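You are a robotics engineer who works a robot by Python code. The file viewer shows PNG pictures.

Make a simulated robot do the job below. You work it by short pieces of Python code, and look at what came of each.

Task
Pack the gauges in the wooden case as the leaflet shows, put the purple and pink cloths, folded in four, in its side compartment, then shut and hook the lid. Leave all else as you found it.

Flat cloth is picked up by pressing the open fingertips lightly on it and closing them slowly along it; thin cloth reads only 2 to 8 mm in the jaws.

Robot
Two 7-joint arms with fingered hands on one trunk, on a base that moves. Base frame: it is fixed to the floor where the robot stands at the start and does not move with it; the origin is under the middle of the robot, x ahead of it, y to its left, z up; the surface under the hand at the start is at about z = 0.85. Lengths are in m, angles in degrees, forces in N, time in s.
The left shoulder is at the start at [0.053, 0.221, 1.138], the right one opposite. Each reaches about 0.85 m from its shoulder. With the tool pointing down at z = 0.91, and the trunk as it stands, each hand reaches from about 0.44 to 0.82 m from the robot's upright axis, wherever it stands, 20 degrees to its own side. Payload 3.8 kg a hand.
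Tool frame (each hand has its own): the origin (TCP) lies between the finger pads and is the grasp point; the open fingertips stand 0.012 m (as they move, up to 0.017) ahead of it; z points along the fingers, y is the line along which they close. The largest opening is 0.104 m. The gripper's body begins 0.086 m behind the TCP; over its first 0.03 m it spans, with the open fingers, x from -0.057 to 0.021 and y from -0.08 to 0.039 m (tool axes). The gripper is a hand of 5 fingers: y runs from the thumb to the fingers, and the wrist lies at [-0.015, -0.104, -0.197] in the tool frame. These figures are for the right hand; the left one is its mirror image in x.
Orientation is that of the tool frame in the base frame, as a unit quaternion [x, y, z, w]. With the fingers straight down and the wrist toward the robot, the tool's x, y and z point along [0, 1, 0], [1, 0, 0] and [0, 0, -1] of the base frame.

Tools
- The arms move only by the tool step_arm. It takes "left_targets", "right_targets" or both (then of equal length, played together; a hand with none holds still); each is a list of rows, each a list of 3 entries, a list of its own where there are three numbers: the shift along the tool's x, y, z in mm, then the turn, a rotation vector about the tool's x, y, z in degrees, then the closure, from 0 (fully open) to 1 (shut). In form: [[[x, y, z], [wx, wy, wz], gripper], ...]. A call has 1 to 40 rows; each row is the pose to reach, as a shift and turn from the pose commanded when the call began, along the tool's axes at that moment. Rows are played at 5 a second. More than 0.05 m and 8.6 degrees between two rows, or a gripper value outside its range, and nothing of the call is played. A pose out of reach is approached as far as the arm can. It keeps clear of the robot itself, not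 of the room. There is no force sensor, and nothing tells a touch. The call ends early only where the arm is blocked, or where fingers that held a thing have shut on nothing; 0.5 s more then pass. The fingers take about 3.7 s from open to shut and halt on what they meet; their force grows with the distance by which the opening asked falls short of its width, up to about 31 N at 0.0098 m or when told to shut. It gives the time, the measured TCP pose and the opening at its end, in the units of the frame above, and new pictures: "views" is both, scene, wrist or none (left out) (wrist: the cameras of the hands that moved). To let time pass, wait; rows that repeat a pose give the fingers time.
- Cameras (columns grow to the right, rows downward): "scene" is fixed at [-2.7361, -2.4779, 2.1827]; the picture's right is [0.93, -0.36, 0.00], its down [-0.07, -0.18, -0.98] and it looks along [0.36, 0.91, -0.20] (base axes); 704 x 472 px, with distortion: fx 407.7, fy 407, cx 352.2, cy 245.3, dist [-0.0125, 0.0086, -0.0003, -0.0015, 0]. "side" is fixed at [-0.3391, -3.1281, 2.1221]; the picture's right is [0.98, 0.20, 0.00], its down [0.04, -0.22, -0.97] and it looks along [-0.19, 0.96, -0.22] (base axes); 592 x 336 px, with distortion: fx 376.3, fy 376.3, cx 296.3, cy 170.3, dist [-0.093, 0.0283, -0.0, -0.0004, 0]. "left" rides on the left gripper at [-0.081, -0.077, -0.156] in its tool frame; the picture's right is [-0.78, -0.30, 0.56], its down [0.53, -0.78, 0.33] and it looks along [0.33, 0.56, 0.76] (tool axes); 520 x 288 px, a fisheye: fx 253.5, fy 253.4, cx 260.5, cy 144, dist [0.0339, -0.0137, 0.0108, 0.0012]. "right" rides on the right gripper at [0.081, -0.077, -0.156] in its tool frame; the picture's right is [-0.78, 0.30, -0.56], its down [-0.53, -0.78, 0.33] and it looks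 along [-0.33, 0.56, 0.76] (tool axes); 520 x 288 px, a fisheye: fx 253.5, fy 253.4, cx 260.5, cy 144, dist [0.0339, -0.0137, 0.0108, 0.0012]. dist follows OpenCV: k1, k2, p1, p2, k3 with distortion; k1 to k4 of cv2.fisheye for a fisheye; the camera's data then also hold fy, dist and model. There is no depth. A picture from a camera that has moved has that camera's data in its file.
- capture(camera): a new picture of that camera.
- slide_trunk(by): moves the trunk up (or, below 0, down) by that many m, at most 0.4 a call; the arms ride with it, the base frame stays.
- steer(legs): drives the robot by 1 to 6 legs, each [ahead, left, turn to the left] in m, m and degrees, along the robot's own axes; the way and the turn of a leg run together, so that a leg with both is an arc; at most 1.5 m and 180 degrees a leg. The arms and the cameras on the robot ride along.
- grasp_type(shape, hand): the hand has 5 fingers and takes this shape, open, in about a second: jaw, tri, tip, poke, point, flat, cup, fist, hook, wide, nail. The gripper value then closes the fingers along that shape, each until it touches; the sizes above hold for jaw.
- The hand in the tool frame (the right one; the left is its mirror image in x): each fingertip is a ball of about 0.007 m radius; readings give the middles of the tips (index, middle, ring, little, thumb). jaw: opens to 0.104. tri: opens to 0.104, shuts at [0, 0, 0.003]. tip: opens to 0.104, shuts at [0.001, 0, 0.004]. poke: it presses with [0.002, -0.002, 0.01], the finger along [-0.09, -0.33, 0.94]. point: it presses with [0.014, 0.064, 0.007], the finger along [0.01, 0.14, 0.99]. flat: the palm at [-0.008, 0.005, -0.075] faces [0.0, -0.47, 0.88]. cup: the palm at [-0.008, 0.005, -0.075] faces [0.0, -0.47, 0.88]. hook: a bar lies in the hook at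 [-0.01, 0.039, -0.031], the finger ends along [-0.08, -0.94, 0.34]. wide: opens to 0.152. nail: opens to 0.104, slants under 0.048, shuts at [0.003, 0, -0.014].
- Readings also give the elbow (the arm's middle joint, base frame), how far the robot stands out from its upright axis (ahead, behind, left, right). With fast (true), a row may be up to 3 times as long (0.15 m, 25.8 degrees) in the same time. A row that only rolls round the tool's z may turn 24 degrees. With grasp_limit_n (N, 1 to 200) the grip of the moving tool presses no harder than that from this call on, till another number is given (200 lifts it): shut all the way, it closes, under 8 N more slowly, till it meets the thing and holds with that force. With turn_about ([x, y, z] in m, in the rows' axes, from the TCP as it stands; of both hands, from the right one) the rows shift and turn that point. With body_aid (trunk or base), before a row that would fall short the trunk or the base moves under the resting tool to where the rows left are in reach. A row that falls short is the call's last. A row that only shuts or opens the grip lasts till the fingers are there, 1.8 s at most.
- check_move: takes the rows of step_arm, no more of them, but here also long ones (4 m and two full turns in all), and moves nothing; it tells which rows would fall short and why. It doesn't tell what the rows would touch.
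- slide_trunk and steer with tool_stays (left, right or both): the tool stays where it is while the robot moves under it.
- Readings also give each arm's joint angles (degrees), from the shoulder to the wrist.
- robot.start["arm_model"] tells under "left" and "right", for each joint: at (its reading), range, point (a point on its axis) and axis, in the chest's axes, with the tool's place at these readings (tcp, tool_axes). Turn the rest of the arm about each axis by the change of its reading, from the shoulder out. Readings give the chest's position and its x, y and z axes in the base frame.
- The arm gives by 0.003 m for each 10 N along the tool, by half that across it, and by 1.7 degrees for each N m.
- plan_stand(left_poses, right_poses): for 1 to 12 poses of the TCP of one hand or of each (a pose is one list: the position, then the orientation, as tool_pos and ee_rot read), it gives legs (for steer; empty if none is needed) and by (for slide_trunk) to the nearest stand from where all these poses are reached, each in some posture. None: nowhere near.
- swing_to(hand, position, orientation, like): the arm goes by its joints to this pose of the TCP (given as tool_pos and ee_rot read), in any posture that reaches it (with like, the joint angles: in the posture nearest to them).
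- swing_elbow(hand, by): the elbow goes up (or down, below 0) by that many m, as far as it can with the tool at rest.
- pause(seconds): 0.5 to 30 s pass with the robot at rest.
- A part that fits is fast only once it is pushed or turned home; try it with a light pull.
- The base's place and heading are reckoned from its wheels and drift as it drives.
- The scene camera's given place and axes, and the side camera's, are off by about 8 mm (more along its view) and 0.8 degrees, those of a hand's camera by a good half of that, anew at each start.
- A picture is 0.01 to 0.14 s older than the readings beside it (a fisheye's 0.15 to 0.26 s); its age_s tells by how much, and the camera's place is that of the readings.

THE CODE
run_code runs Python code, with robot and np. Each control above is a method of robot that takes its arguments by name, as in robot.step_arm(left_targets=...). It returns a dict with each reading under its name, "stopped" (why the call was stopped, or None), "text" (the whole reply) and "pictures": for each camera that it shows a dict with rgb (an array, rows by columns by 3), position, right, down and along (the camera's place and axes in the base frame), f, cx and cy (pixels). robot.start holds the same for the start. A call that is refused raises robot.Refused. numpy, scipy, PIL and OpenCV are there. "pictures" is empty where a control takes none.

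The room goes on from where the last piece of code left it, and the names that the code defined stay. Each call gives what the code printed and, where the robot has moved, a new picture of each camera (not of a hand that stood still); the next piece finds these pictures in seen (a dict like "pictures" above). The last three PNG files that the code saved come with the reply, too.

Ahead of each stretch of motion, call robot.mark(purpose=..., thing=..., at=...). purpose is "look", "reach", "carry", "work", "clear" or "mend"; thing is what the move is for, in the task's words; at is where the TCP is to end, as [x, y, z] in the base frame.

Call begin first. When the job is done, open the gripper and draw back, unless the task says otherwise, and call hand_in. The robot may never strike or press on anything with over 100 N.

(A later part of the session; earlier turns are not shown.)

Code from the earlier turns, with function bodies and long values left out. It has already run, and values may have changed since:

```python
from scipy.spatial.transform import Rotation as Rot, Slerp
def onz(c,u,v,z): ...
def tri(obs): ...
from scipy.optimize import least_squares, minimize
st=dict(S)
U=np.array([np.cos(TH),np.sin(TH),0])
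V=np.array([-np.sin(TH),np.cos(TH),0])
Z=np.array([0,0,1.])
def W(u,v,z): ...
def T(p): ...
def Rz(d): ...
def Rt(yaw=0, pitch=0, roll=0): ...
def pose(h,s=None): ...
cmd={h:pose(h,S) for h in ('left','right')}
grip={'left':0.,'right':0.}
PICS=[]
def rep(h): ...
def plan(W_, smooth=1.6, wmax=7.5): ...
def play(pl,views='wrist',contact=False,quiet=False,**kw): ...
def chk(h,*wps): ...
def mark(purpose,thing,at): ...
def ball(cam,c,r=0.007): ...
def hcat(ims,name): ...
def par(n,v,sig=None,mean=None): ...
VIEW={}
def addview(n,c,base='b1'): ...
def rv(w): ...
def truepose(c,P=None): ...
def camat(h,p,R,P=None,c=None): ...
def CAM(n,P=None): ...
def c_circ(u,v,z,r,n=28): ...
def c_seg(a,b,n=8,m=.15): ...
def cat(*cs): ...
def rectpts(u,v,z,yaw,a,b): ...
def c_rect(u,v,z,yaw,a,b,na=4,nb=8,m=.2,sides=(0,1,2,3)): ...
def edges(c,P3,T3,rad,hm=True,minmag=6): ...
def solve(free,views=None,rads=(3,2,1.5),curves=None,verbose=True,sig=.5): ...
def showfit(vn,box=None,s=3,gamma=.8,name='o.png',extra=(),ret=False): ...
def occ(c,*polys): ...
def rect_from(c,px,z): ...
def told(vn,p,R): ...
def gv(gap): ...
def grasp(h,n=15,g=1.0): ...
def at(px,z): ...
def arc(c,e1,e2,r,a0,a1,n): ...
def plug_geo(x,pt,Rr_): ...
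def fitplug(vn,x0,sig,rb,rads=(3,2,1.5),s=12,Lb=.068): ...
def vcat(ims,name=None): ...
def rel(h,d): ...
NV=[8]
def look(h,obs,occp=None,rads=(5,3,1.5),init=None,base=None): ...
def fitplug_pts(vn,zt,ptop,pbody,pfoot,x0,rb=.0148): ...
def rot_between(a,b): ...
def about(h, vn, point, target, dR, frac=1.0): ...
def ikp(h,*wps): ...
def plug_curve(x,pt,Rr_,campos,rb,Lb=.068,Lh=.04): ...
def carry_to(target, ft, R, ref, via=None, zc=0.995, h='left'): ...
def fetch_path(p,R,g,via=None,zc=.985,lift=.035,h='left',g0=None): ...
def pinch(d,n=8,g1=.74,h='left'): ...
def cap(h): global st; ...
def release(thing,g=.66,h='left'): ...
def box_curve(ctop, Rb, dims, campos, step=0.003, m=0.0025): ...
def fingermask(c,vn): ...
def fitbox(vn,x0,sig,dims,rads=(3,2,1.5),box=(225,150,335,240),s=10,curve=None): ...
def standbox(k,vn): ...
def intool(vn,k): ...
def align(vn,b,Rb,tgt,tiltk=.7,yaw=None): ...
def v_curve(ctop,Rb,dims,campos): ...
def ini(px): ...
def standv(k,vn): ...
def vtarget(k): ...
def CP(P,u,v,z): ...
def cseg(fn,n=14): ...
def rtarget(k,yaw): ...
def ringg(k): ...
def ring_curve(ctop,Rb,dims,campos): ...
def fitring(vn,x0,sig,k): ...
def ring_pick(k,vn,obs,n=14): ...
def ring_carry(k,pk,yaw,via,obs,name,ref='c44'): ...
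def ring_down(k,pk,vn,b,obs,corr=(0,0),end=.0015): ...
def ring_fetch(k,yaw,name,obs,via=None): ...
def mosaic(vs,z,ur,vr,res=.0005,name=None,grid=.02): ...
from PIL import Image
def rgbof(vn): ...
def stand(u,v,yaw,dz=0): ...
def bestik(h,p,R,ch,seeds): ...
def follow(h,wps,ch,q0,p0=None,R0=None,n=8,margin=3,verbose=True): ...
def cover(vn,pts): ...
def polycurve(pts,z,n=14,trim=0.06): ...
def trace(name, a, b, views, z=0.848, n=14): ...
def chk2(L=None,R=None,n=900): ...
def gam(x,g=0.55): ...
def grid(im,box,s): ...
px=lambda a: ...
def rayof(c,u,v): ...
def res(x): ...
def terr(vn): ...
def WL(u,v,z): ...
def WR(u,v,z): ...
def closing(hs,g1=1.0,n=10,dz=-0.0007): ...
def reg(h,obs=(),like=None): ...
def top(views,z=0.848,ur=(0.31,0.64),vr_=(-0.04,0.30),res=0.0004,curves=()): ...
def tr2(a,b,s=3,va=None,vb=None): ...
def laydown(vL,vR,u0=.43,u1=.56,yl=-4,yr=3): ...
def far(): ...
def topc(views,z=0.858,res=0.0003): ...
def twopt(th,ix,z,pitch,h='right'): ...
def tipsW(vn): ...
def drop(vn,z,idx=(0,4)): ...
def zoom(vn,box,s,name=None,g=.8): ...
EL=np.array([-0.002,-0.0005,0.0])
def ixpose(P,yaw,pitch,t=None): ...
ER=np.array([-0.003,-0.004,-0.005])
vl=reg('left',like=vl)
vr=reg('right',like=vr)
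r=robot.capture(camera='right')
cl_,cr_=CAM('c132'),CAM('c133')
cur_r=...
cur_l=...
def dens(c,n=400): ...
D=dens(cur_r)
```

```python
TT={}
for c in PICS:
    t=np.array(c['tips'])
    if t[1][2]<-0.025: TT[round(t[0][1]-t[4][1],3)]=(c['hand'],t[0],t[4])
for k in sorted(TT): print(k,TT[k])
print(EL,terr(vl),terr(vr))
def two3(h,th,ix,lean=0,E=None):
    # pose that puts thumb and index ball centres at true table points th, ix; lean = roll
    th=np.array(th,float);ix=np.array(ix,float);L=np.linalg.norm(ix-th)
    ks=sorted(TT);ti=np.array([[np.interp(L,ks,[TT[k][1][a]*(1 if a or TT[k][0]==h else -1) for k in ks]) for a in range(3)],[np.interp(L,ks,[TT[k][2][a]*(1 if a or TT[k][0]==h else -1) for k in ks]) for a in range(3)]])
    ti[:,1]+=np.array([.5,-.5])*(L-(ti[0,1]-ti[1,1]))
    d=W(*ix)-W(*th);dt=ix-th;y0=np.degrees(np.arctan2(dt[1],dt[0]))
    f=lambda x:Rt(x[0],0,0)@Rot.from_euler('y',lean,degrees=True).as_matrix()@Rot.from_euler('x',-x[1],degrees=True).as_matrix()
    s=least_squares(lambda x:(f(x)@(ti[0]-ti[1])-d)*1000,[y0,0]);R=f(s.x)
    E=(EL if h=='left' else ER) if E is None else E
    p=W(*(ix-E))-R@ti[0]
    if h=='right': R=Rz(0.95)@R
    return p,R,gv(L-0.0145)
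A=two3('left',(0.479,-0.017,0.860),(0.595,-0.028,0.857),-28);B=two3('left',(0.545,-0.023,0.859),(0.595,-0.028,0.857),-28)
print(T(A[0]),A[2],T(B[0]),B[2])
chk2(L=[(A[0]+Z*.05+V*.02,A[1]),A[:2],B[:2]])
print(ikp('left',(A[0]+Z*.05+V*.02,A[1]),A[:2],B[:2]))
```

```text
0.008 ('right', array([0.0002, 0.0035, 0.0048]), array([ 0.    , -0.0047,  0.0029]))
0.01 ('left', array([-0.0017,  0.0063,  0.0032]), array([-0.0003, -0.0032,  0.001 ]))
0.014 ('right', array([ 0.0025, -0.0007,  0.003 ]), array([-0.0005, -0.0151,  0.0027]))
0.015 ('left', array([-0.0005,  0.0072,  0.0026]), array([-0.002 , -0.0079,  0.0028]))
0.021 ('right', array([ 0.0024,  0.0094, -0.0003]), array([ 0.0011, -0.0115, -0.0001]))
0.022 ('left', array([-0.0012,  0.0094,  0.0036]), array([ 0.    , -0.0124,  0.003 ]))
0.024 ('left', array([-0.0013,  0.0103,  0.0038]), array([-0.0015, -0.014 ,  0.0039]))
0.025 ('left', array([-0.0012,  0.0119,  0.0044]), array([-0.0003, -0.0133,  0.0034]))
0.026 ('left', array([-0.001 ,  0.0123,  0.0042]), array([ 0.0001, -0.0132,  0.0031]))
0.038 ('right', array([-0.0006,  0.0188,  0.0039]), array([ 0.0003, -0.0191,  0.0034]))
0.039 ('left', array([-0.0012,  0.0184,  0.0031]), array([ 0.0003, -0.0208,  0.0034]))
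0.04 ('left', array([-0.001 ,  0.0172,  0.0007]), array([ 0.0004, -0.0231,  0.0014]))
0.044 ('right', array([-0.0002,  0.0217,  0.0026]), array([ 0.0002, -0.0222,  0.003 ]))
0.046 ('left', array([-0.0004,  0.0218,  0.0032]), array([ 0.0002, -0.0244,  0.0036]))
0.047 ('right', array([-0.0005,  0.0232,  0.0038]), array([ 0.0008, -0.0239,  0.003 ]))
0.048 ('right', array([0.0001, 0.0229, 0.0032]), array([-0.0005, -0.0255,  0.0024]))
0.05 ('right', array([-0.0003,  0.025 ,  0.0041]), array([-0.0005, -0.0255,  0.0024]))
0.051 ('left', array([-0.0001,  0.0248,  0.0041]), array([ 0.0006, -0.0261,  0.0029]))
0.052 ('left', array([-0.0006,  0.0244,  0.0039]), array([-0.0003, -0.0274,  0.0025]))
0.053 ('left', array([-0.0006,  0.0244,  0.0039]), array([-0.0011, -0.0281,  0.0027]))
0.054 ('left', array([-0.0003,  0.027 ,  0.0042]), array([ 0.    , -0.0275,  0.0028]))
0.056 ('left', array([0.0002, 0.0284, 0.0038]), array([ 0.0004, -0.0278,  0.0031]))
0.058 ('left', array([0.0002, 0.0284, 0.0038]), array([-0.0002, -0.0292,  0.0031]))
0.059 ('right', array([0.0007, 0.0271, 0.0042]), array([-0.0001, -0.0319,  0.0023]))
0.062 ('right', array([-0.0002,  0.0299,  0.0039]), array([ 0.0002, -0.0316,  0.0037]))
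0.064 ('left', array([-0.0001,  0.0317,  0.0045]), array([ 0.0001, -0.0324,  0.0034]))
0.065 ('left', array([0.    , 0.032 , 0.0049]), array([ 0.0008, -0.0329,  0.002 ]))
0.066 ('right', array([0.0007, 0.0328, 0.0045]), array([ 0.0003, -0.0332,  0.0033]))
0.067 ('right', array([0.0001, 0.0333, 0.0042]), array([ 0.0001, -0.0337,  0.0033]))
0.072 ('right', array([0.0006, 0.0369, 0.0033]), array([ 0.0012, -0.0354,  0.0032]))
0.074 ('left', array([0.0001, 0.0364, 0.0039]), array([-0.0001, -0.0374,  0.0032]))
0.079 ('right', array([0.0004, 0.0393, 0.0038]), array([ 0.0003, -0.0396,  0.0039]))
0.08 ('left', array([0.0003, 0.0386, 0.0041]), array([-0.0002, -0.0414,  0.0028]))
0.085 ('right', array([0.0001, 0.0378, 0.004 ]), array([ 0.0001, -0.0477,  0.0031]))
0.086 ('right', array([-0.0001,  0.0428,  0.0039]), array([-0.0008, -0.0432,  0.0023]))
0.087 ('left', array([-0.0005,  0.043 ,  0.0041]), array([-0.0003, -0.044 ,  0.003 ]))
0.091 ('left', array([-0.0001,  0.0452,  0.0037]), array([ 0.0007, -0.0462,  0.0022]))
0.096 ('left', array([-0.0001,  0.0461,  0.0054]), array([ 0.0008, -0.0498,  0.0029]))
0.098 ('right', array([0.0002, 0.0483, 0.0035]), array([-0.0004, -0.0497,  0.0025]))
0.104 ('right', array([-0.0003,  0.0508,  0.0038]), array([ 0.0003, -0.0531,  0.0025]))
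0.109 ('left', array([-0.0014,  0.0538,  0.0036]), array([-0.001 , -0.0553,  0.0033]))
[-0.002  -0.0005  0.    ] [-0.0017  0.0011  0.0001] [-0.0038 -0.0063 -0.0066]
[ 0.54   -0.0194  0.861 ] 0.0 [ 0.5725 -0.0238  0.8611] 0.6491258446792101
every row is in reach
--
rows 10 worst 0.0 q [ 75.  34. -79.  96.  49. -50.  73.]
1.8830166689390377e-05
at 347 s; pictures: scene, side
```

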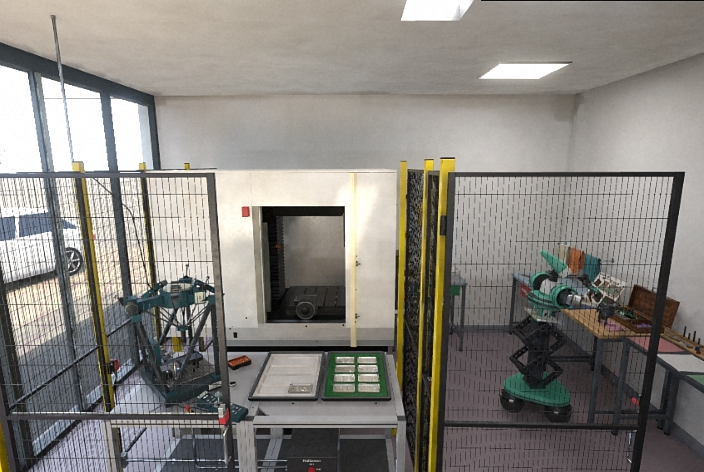

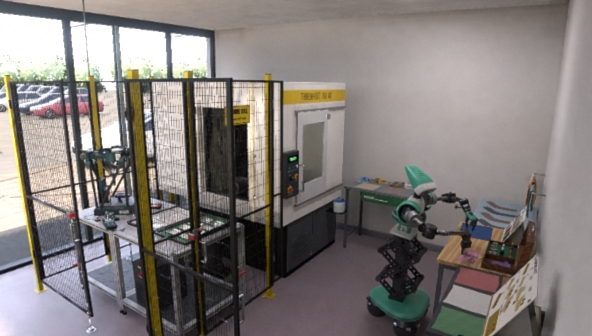

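```python
def two3(h,th,ix,lean=0,E=None):
    th=np.array(th,float);ix=np.array(ix,float);L=np.linalg.norm(ix-th)
    ti=np.array([[0,L/2-.0007,.004],[0,-L/2-.0007,.003]])
    d=W(*ix)-W(*th);dt=ix-th;y0=np.degrees(np.arctan2(dt[1],dt[0]))
    f=lambda x:Rt(x[0],0,0)@Rot.from_euler('y',lean,degrees=True).as_matrix()@Rot.from_euler('x',-x[1],degrees=True).as_matrix()
    s=least_squares(lambda x:(f(x)@(ti[0]-ti[1])-d)*1000,[y0,0]);R=f(s.x)
    E=(EL if h=='left' else ER) if E is None else E
    p=W(*(ix-E))-R@ti[0]
    if h=='right':
        c=p+R@ti.mean(0);R=Rz(0.95)@R;p=c-R@ti.mean(0)
    return p,R,gv(L-0.0145)
A=two3('left',(0.479,-0.017,0.860),(0.595,-0.028,0.857),-28)
mark('reach','pink cloth',A[0])
r=play(plan({'left':[(A[0]+Z*.06+V*.03,A[1],0.0,0.035),(A[0]+Z*.018+V*.006,A[1],0.0,0.012)]}),contact=True,views=None,grasp_limit_n=12)
vl=reg('left',['wFo','wFi','dL','dR','wBi'],like=vl);vr=reg('right',like=vr)
Image.fromarray(VIEW[vl]['rgb']).resize((1560,864),Image.BICUBIC).save('a.png')
Image.fromarray(VIEW[vr]['rgb']).resize((1560,864),Image.BICUBIC).save('b.png')
top([vl,vr],0.85,(0.36,0.68),(-0.28,0.04),res=0.0004).save('c.png')
print(terr(vl));print(tipsW(vl))
```

```text
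left T [ 0.5395 -0.0142  0.8799] yaw,pitch,roll [ -5.1  -0.6 -27.9] gap 0.097 q [76.3, 39.7, -79.8, 106.1, 48.4, -52.0, 77.6] t 349.6
   err mm [-0.4  0.2  0.3] rows 12
c140 74 mad px 0.15 pose err mm/deg [-0.3 -0.2  0.1] [ 0.09 -0.26 -0.2 ]
[-0.0018  0.0004  0.0001]
[[ 0.5954 -0.0207  0.8779]
 [ 0.5369  0.0147  0.9182]
 [ 0.5346  0.0335  0.9177]
 [ 0.5347  0.0475  0.9182]
 [ 0.4787 -0.0089  0.8784]]
at 351 s; pictures: scene, right, left, side, a.png, b.png, c.png
```

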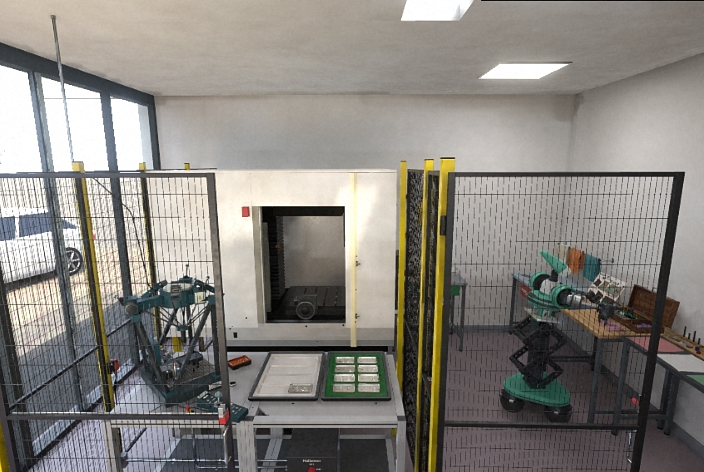

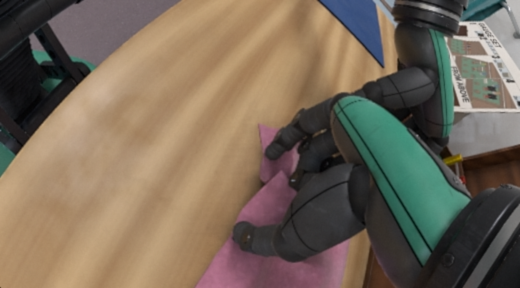

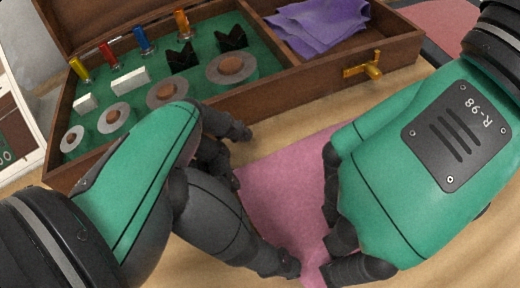

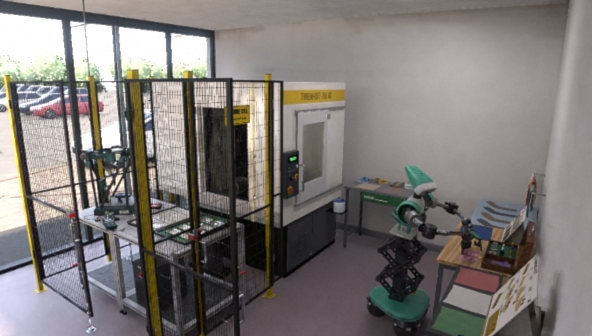

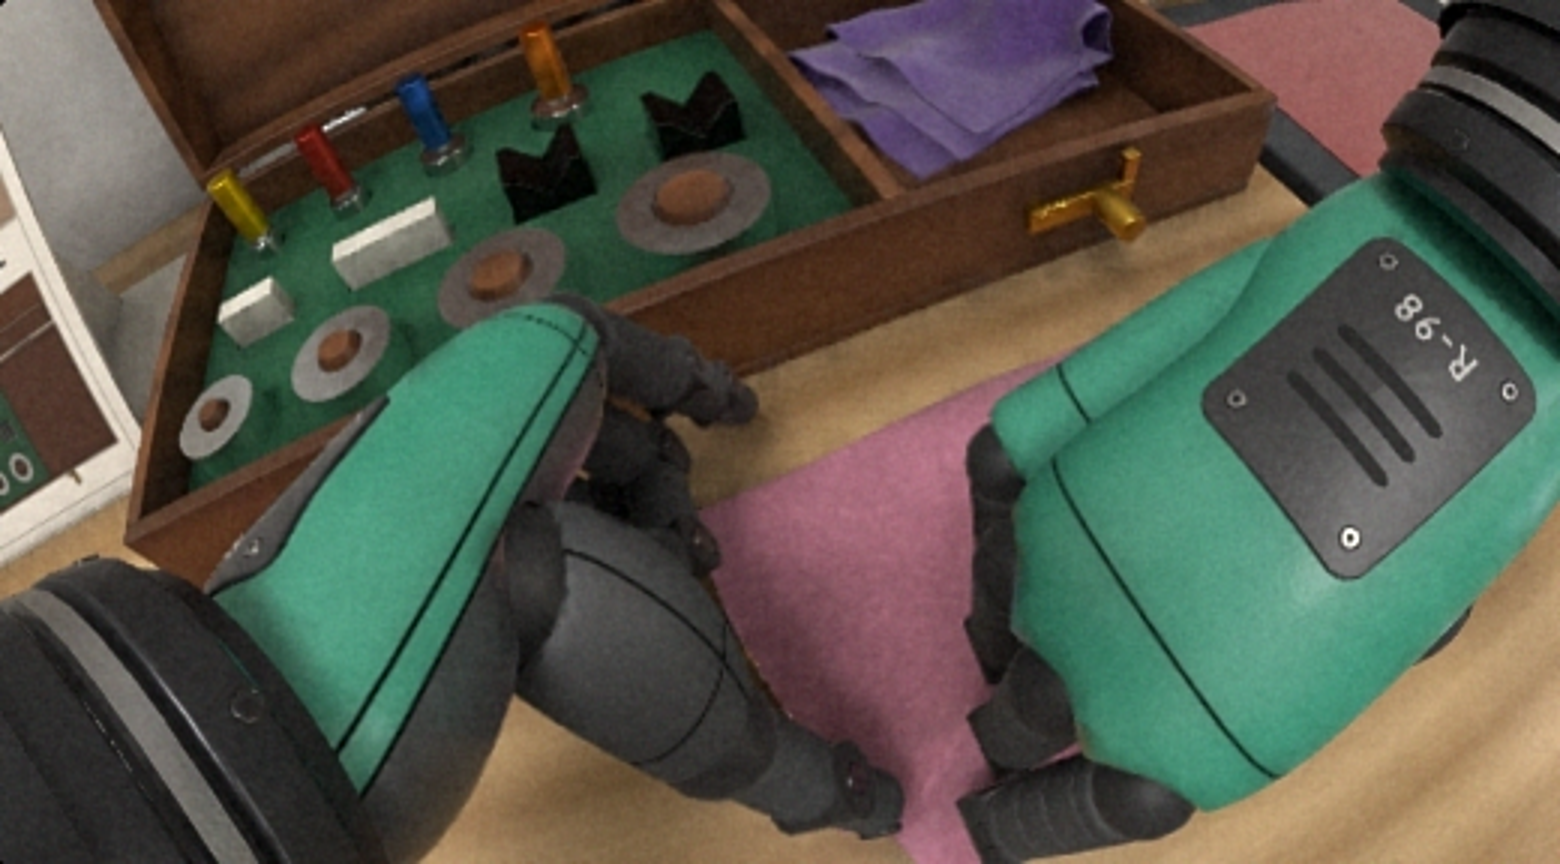

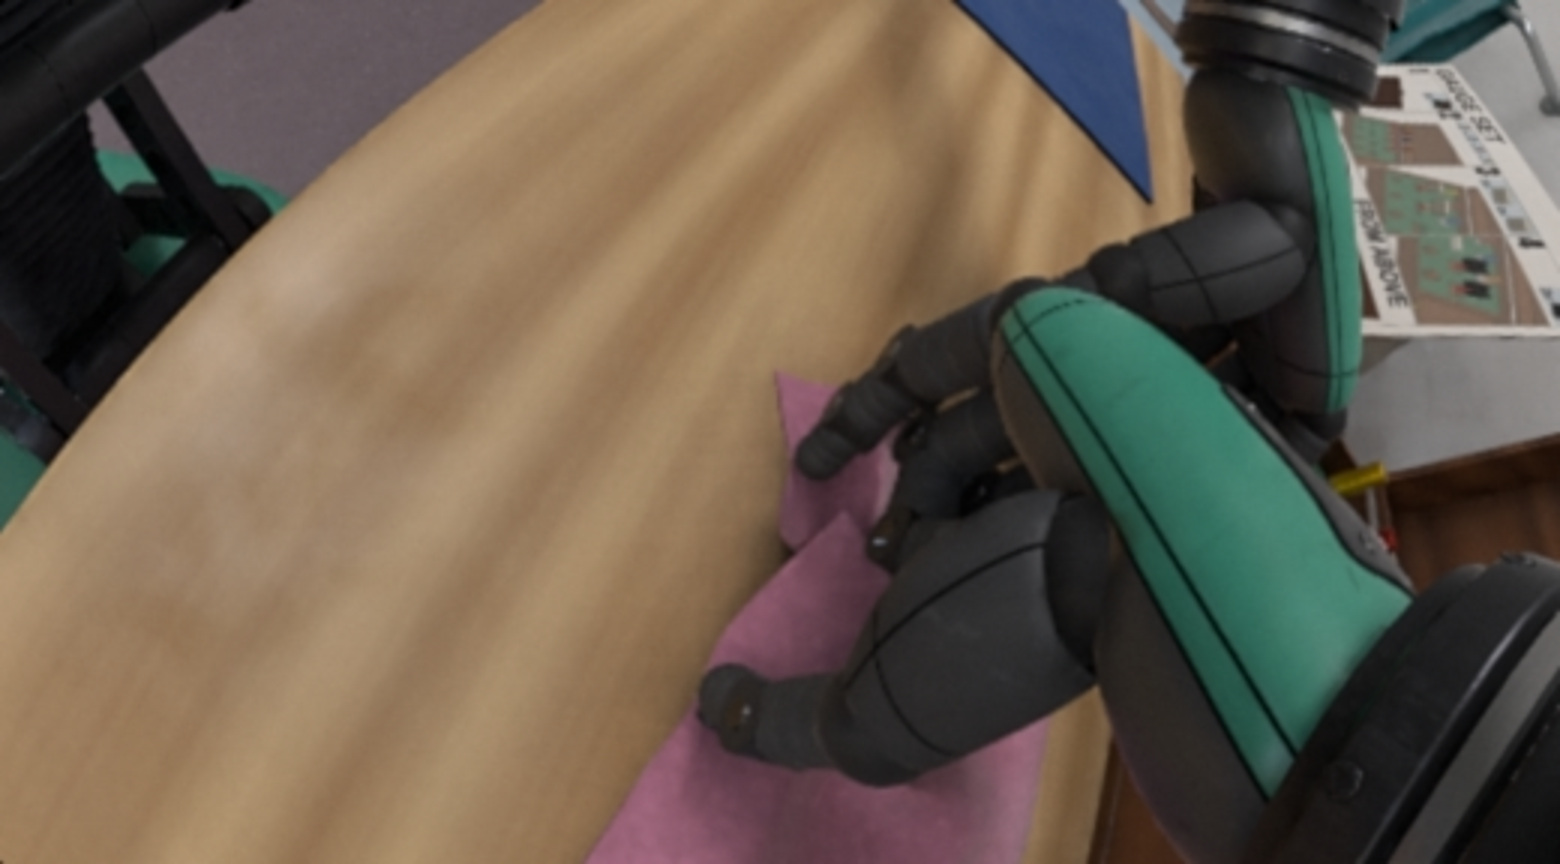

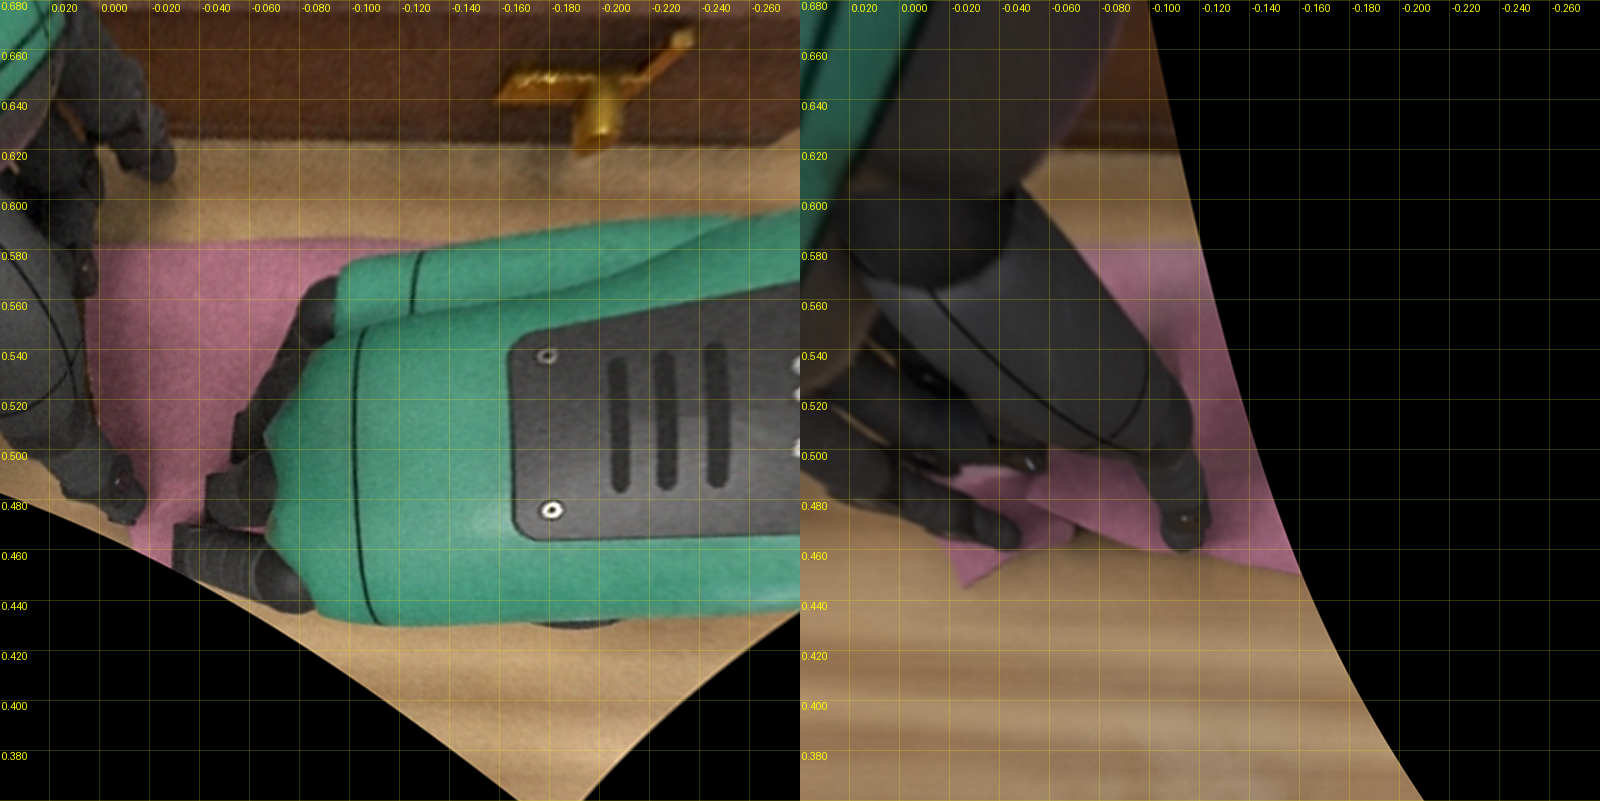

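```python
VHOOK3=vl
IXP=(0.594,-0.030,0.8555)
A=two3('left',(0.478,-0.017,0.859),IXP,-28)
rows=plan({'left':[(A[0],A[1],0.0,0.006)]},smooth=1.0)['left']
for s in np.linspace(0,1,17)[1:]:
    p,R,g=two3('left',(0.478+0.066*s,-0.017-0.009*s,0.859-0.001*s),IXP,-28);rows.append((p,R,g))
mark('work','pink cloth',rows[-1][0])
r=play({'left':rows},contact=True,views=None)
vl=reg('left',['wFo','wFi','dL','dR','wBi'],like=vl);vr=reg('right',like=vr)
Image.fromarray(VIEW[vl]['rgb']).resize((1560,864),Image.BICUBIC).save('a.png')
Image.fromarray(VIEW[vr]['rgb']).resize((1560,864),Image.BICUBIC).save('b.png')
top([vl,vr],0.85,(0.36,0.68),(-0.28,0.04),res=0.0004).save('c.png')
print(terr(vl));print(tipsW(vl));rep('right')
```

```text
STOPPED stopped in row 21 (left hand): the held thing left the tool; the commanded pose is now the measured one
left T [ 0.5723 -0.0257  0.8608] yaw,pitch,roll [ -4.2  -1.3 -28. ] gap 0.0362 q [75.5, 33.9, -79.6, 96.1, 49.5, -49.8, 74.3] t 356.1
   err mm [0.4 0.2 1. ] rows 21
c142 68 mad px 0.12 pose err mm/deg [ 0.2 -0.7 -0.4] [ 0.14 -0.12 -0.19]
[-0.0013 -0.     -0.0004]
[[ 0.5957 -0.0303  0.8561]
 [ 0.5698  0.0049  0.898 ]
 [ 0.5677  0.0215  0.898 ]
 [ 0.5676  0.0355  0.8985]
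 [ 0.5442 -0.0254  0.8592]]
right T [ 0.471  -0.0696  0.8632] yaw,pitch,roll [92.8 -0.1 -0.1] gap 0.0549 q [90.2, 47.1, -92.6, 99.7, 110.4, -55.5, -49.9] t 356.1
at 356 s; pictures: scene, left, side, a.png, b.png, c.png
```

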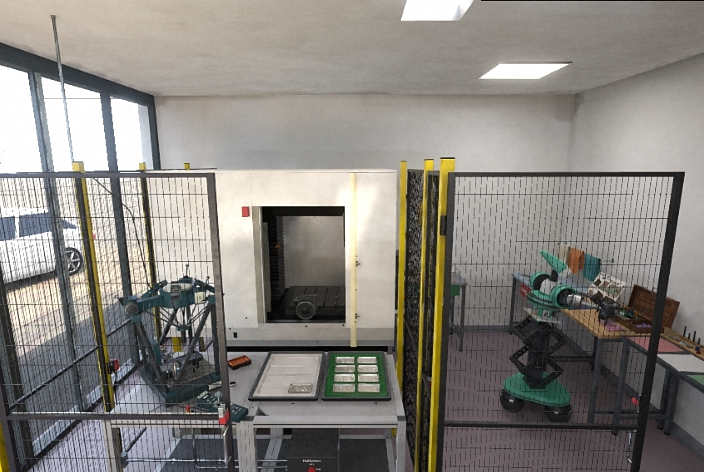

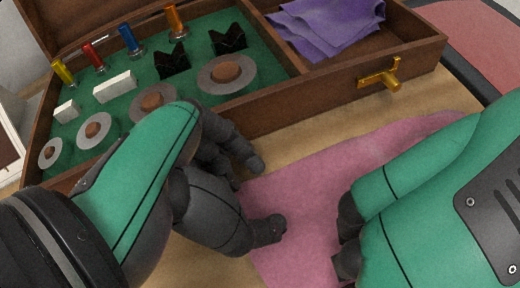

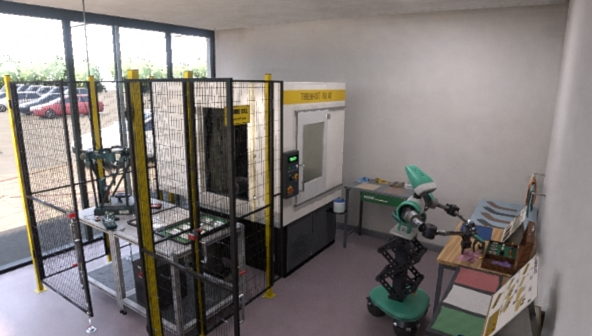

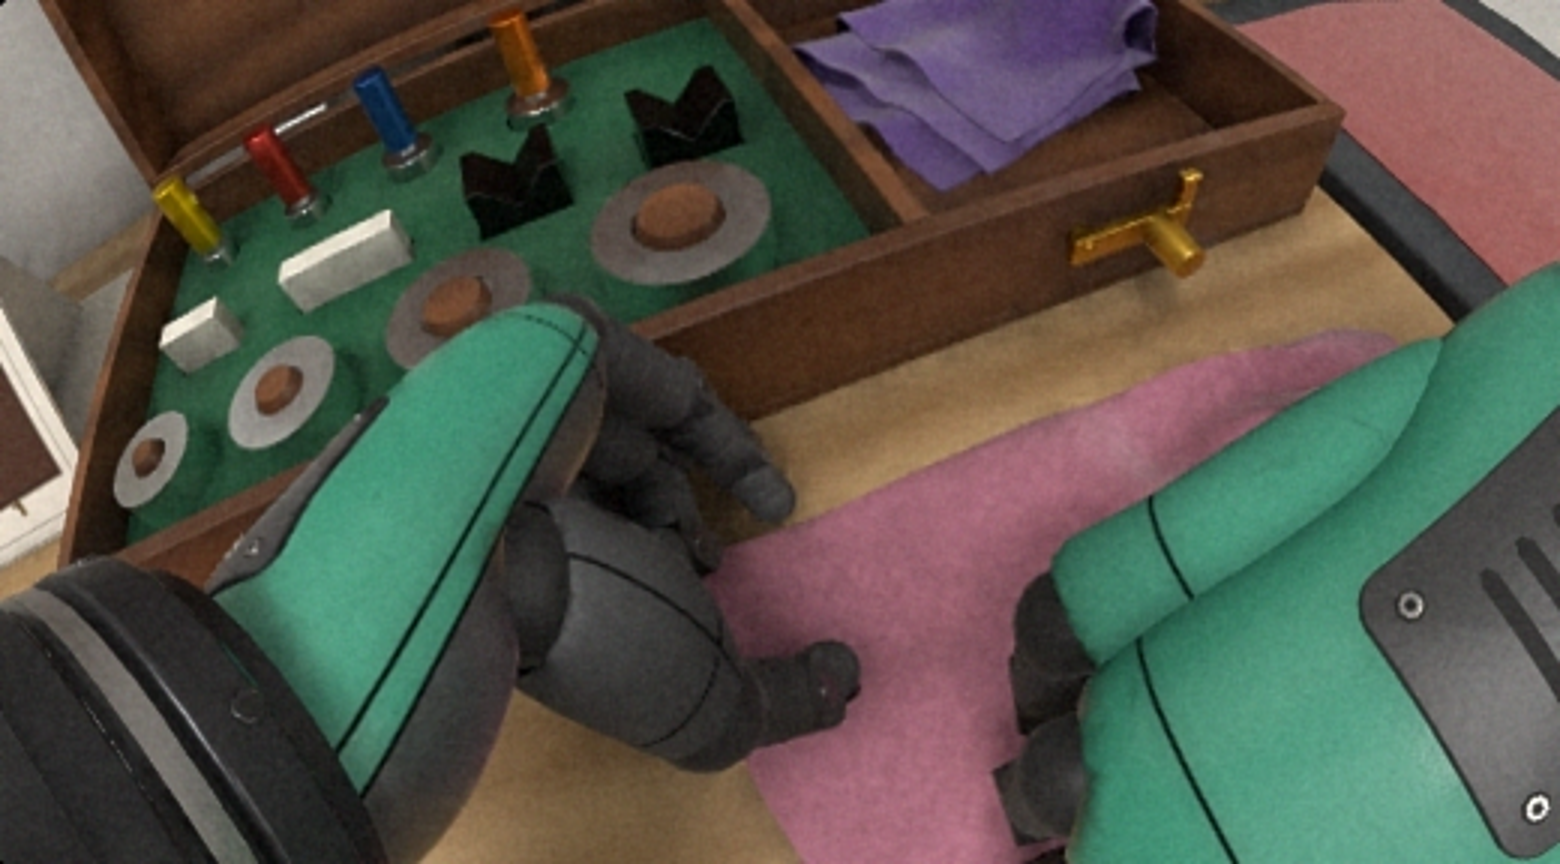

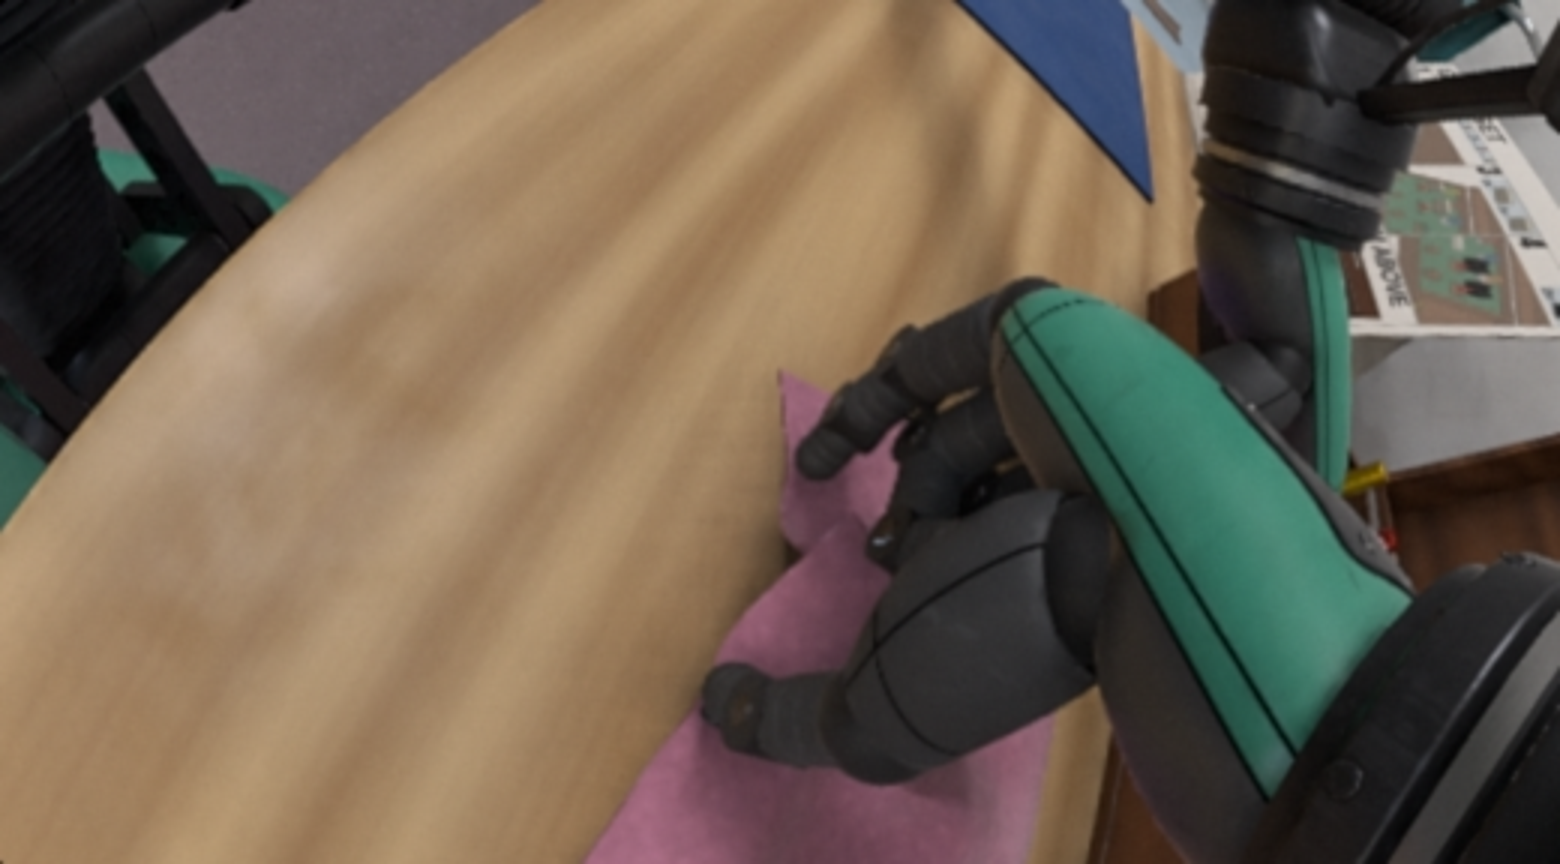

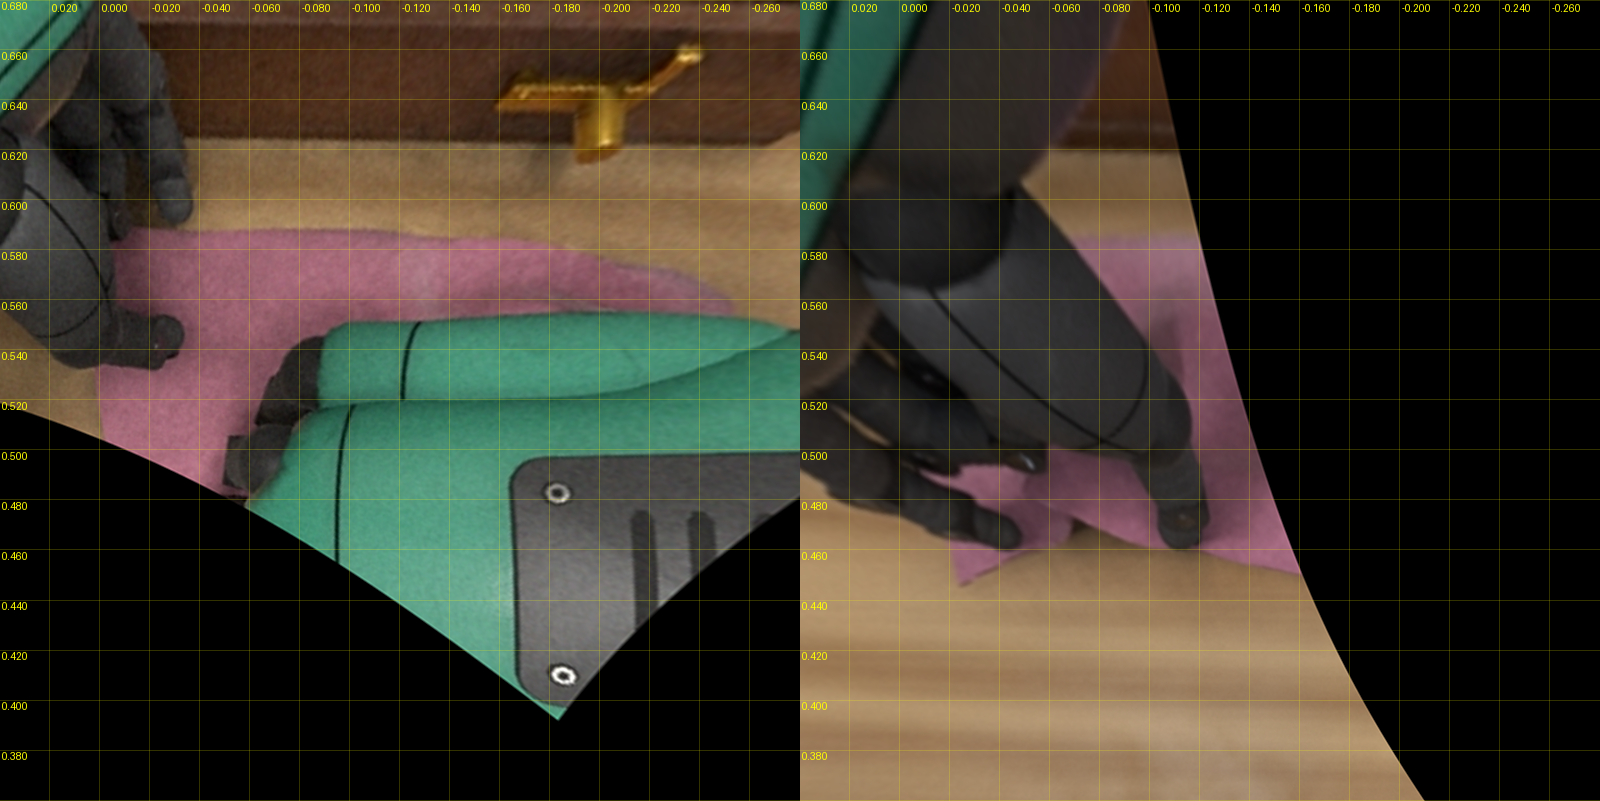

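```python
VHOOK4=vl
def about_tip(h,k,dp,dpitch,n=4):
    p,R=cmd[h];t=np.array(st[h+'_fingertips'][k]);P=p+R@t
    R2=R@Rot.from_euler('x',-dpitch,degrees=True).as_matrix()
    return [(P-R2@t,R2),(P+dp-R2@t,R2)]
aR=about_tip('right',4,-V*0.023-U*0.002,13);aL=about_tip('left',4,U*0.014+V*0.002,14)
aR=[(p+Z*0.0015,R) for p,R in aR];aL=[(p-Z*0.001,R) for p,R in aL]
chk2(L=aL,R=aR)
print([T(p+R@np.array(st['right_fingertips'][4])) for p,R in aR],T(pose('right')[0]+pose('right')[1]@np.array(st['right_fingertips'][4])))
```

```text
every row is in reach
--
[array([ 0.4718, -0.1045,  0.8582]), array([ 0.4698, -0.1275,  0.8582])] [ 0.4719 -0.1041  0.8602]
at 356 s; pictures: scene, side
```

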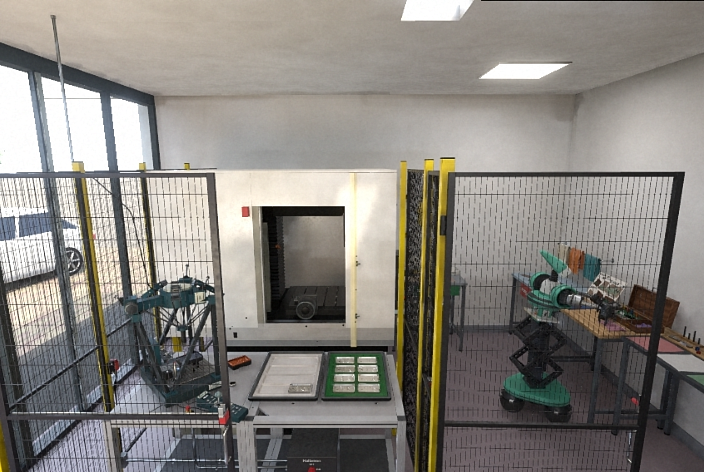

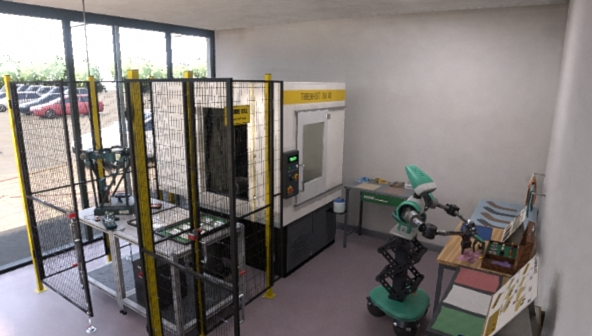

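```python
grip['right']=gv(.055);grip['left']=gv(.036)
mark('work','pink cloth',aR[1][0])
r=play(plan({'right':[(aR[0][0],aR[0][1],None,0.01),(aR[1][0],aR[1][1],None,0.005)],'left':[(aL[0][0],aL[0][1],None,0.01),(aL[1][0],aL[1][1],None,0.005)]}),contact=True,views=None)
def both(ur=(0.36,0.68),vv=(-0.28,0.04),obs=['wFo','wFi','dL','dR','wBi'],z=0.85):
    global vl,vr
    vl=reg('left',obs,like=vl);vr=reg('right',like=vr)
    Image.fromarray(VIEW[vl]['rgb']).resize((1560,864),Image.BICUBIC).save('a.png')
    Image.fromarray(VIEW[vr]['rgb']).resize((1560,864),Image.BICUBIC).save('b.png')
    top([vl,vr],z,ur,vv,res=0.0004).save('c.png');print(vl,vr,terr(vl))
both()
```

```text
right T [ 0.47   -0.0945  0.8716] yaw,pitch,roll [92.8 12.9 -0.1] gap 0.056 q [81.2, 55.2, -84.4, 99.1, 123.6, -54.5, -66.2] t 358.3
   err mm [0.9 0.1 2.4] rows 9
left T [ 0.5852 -0.0204  0.865 ] yaw,pitch,roll [  2.4  10.7 -28.5] gap 0.0364 q [69.8, 35.3, -78.1, 102.1, 24.4, -50.3, 89.8] t 358.3
   err mm [-0.1  0.2 -0.5] rows 9
c144 81 mad px 0.19 pose err mm/deg [ 1.6 -2.4 -1.9] [ 0.22  0.32 -0.4 ]
c144 c145 [ 0.     -0.0017 -0.0019]
at 358 s; pictures: scene, right, left, side, a.png, b.png, c.png
```

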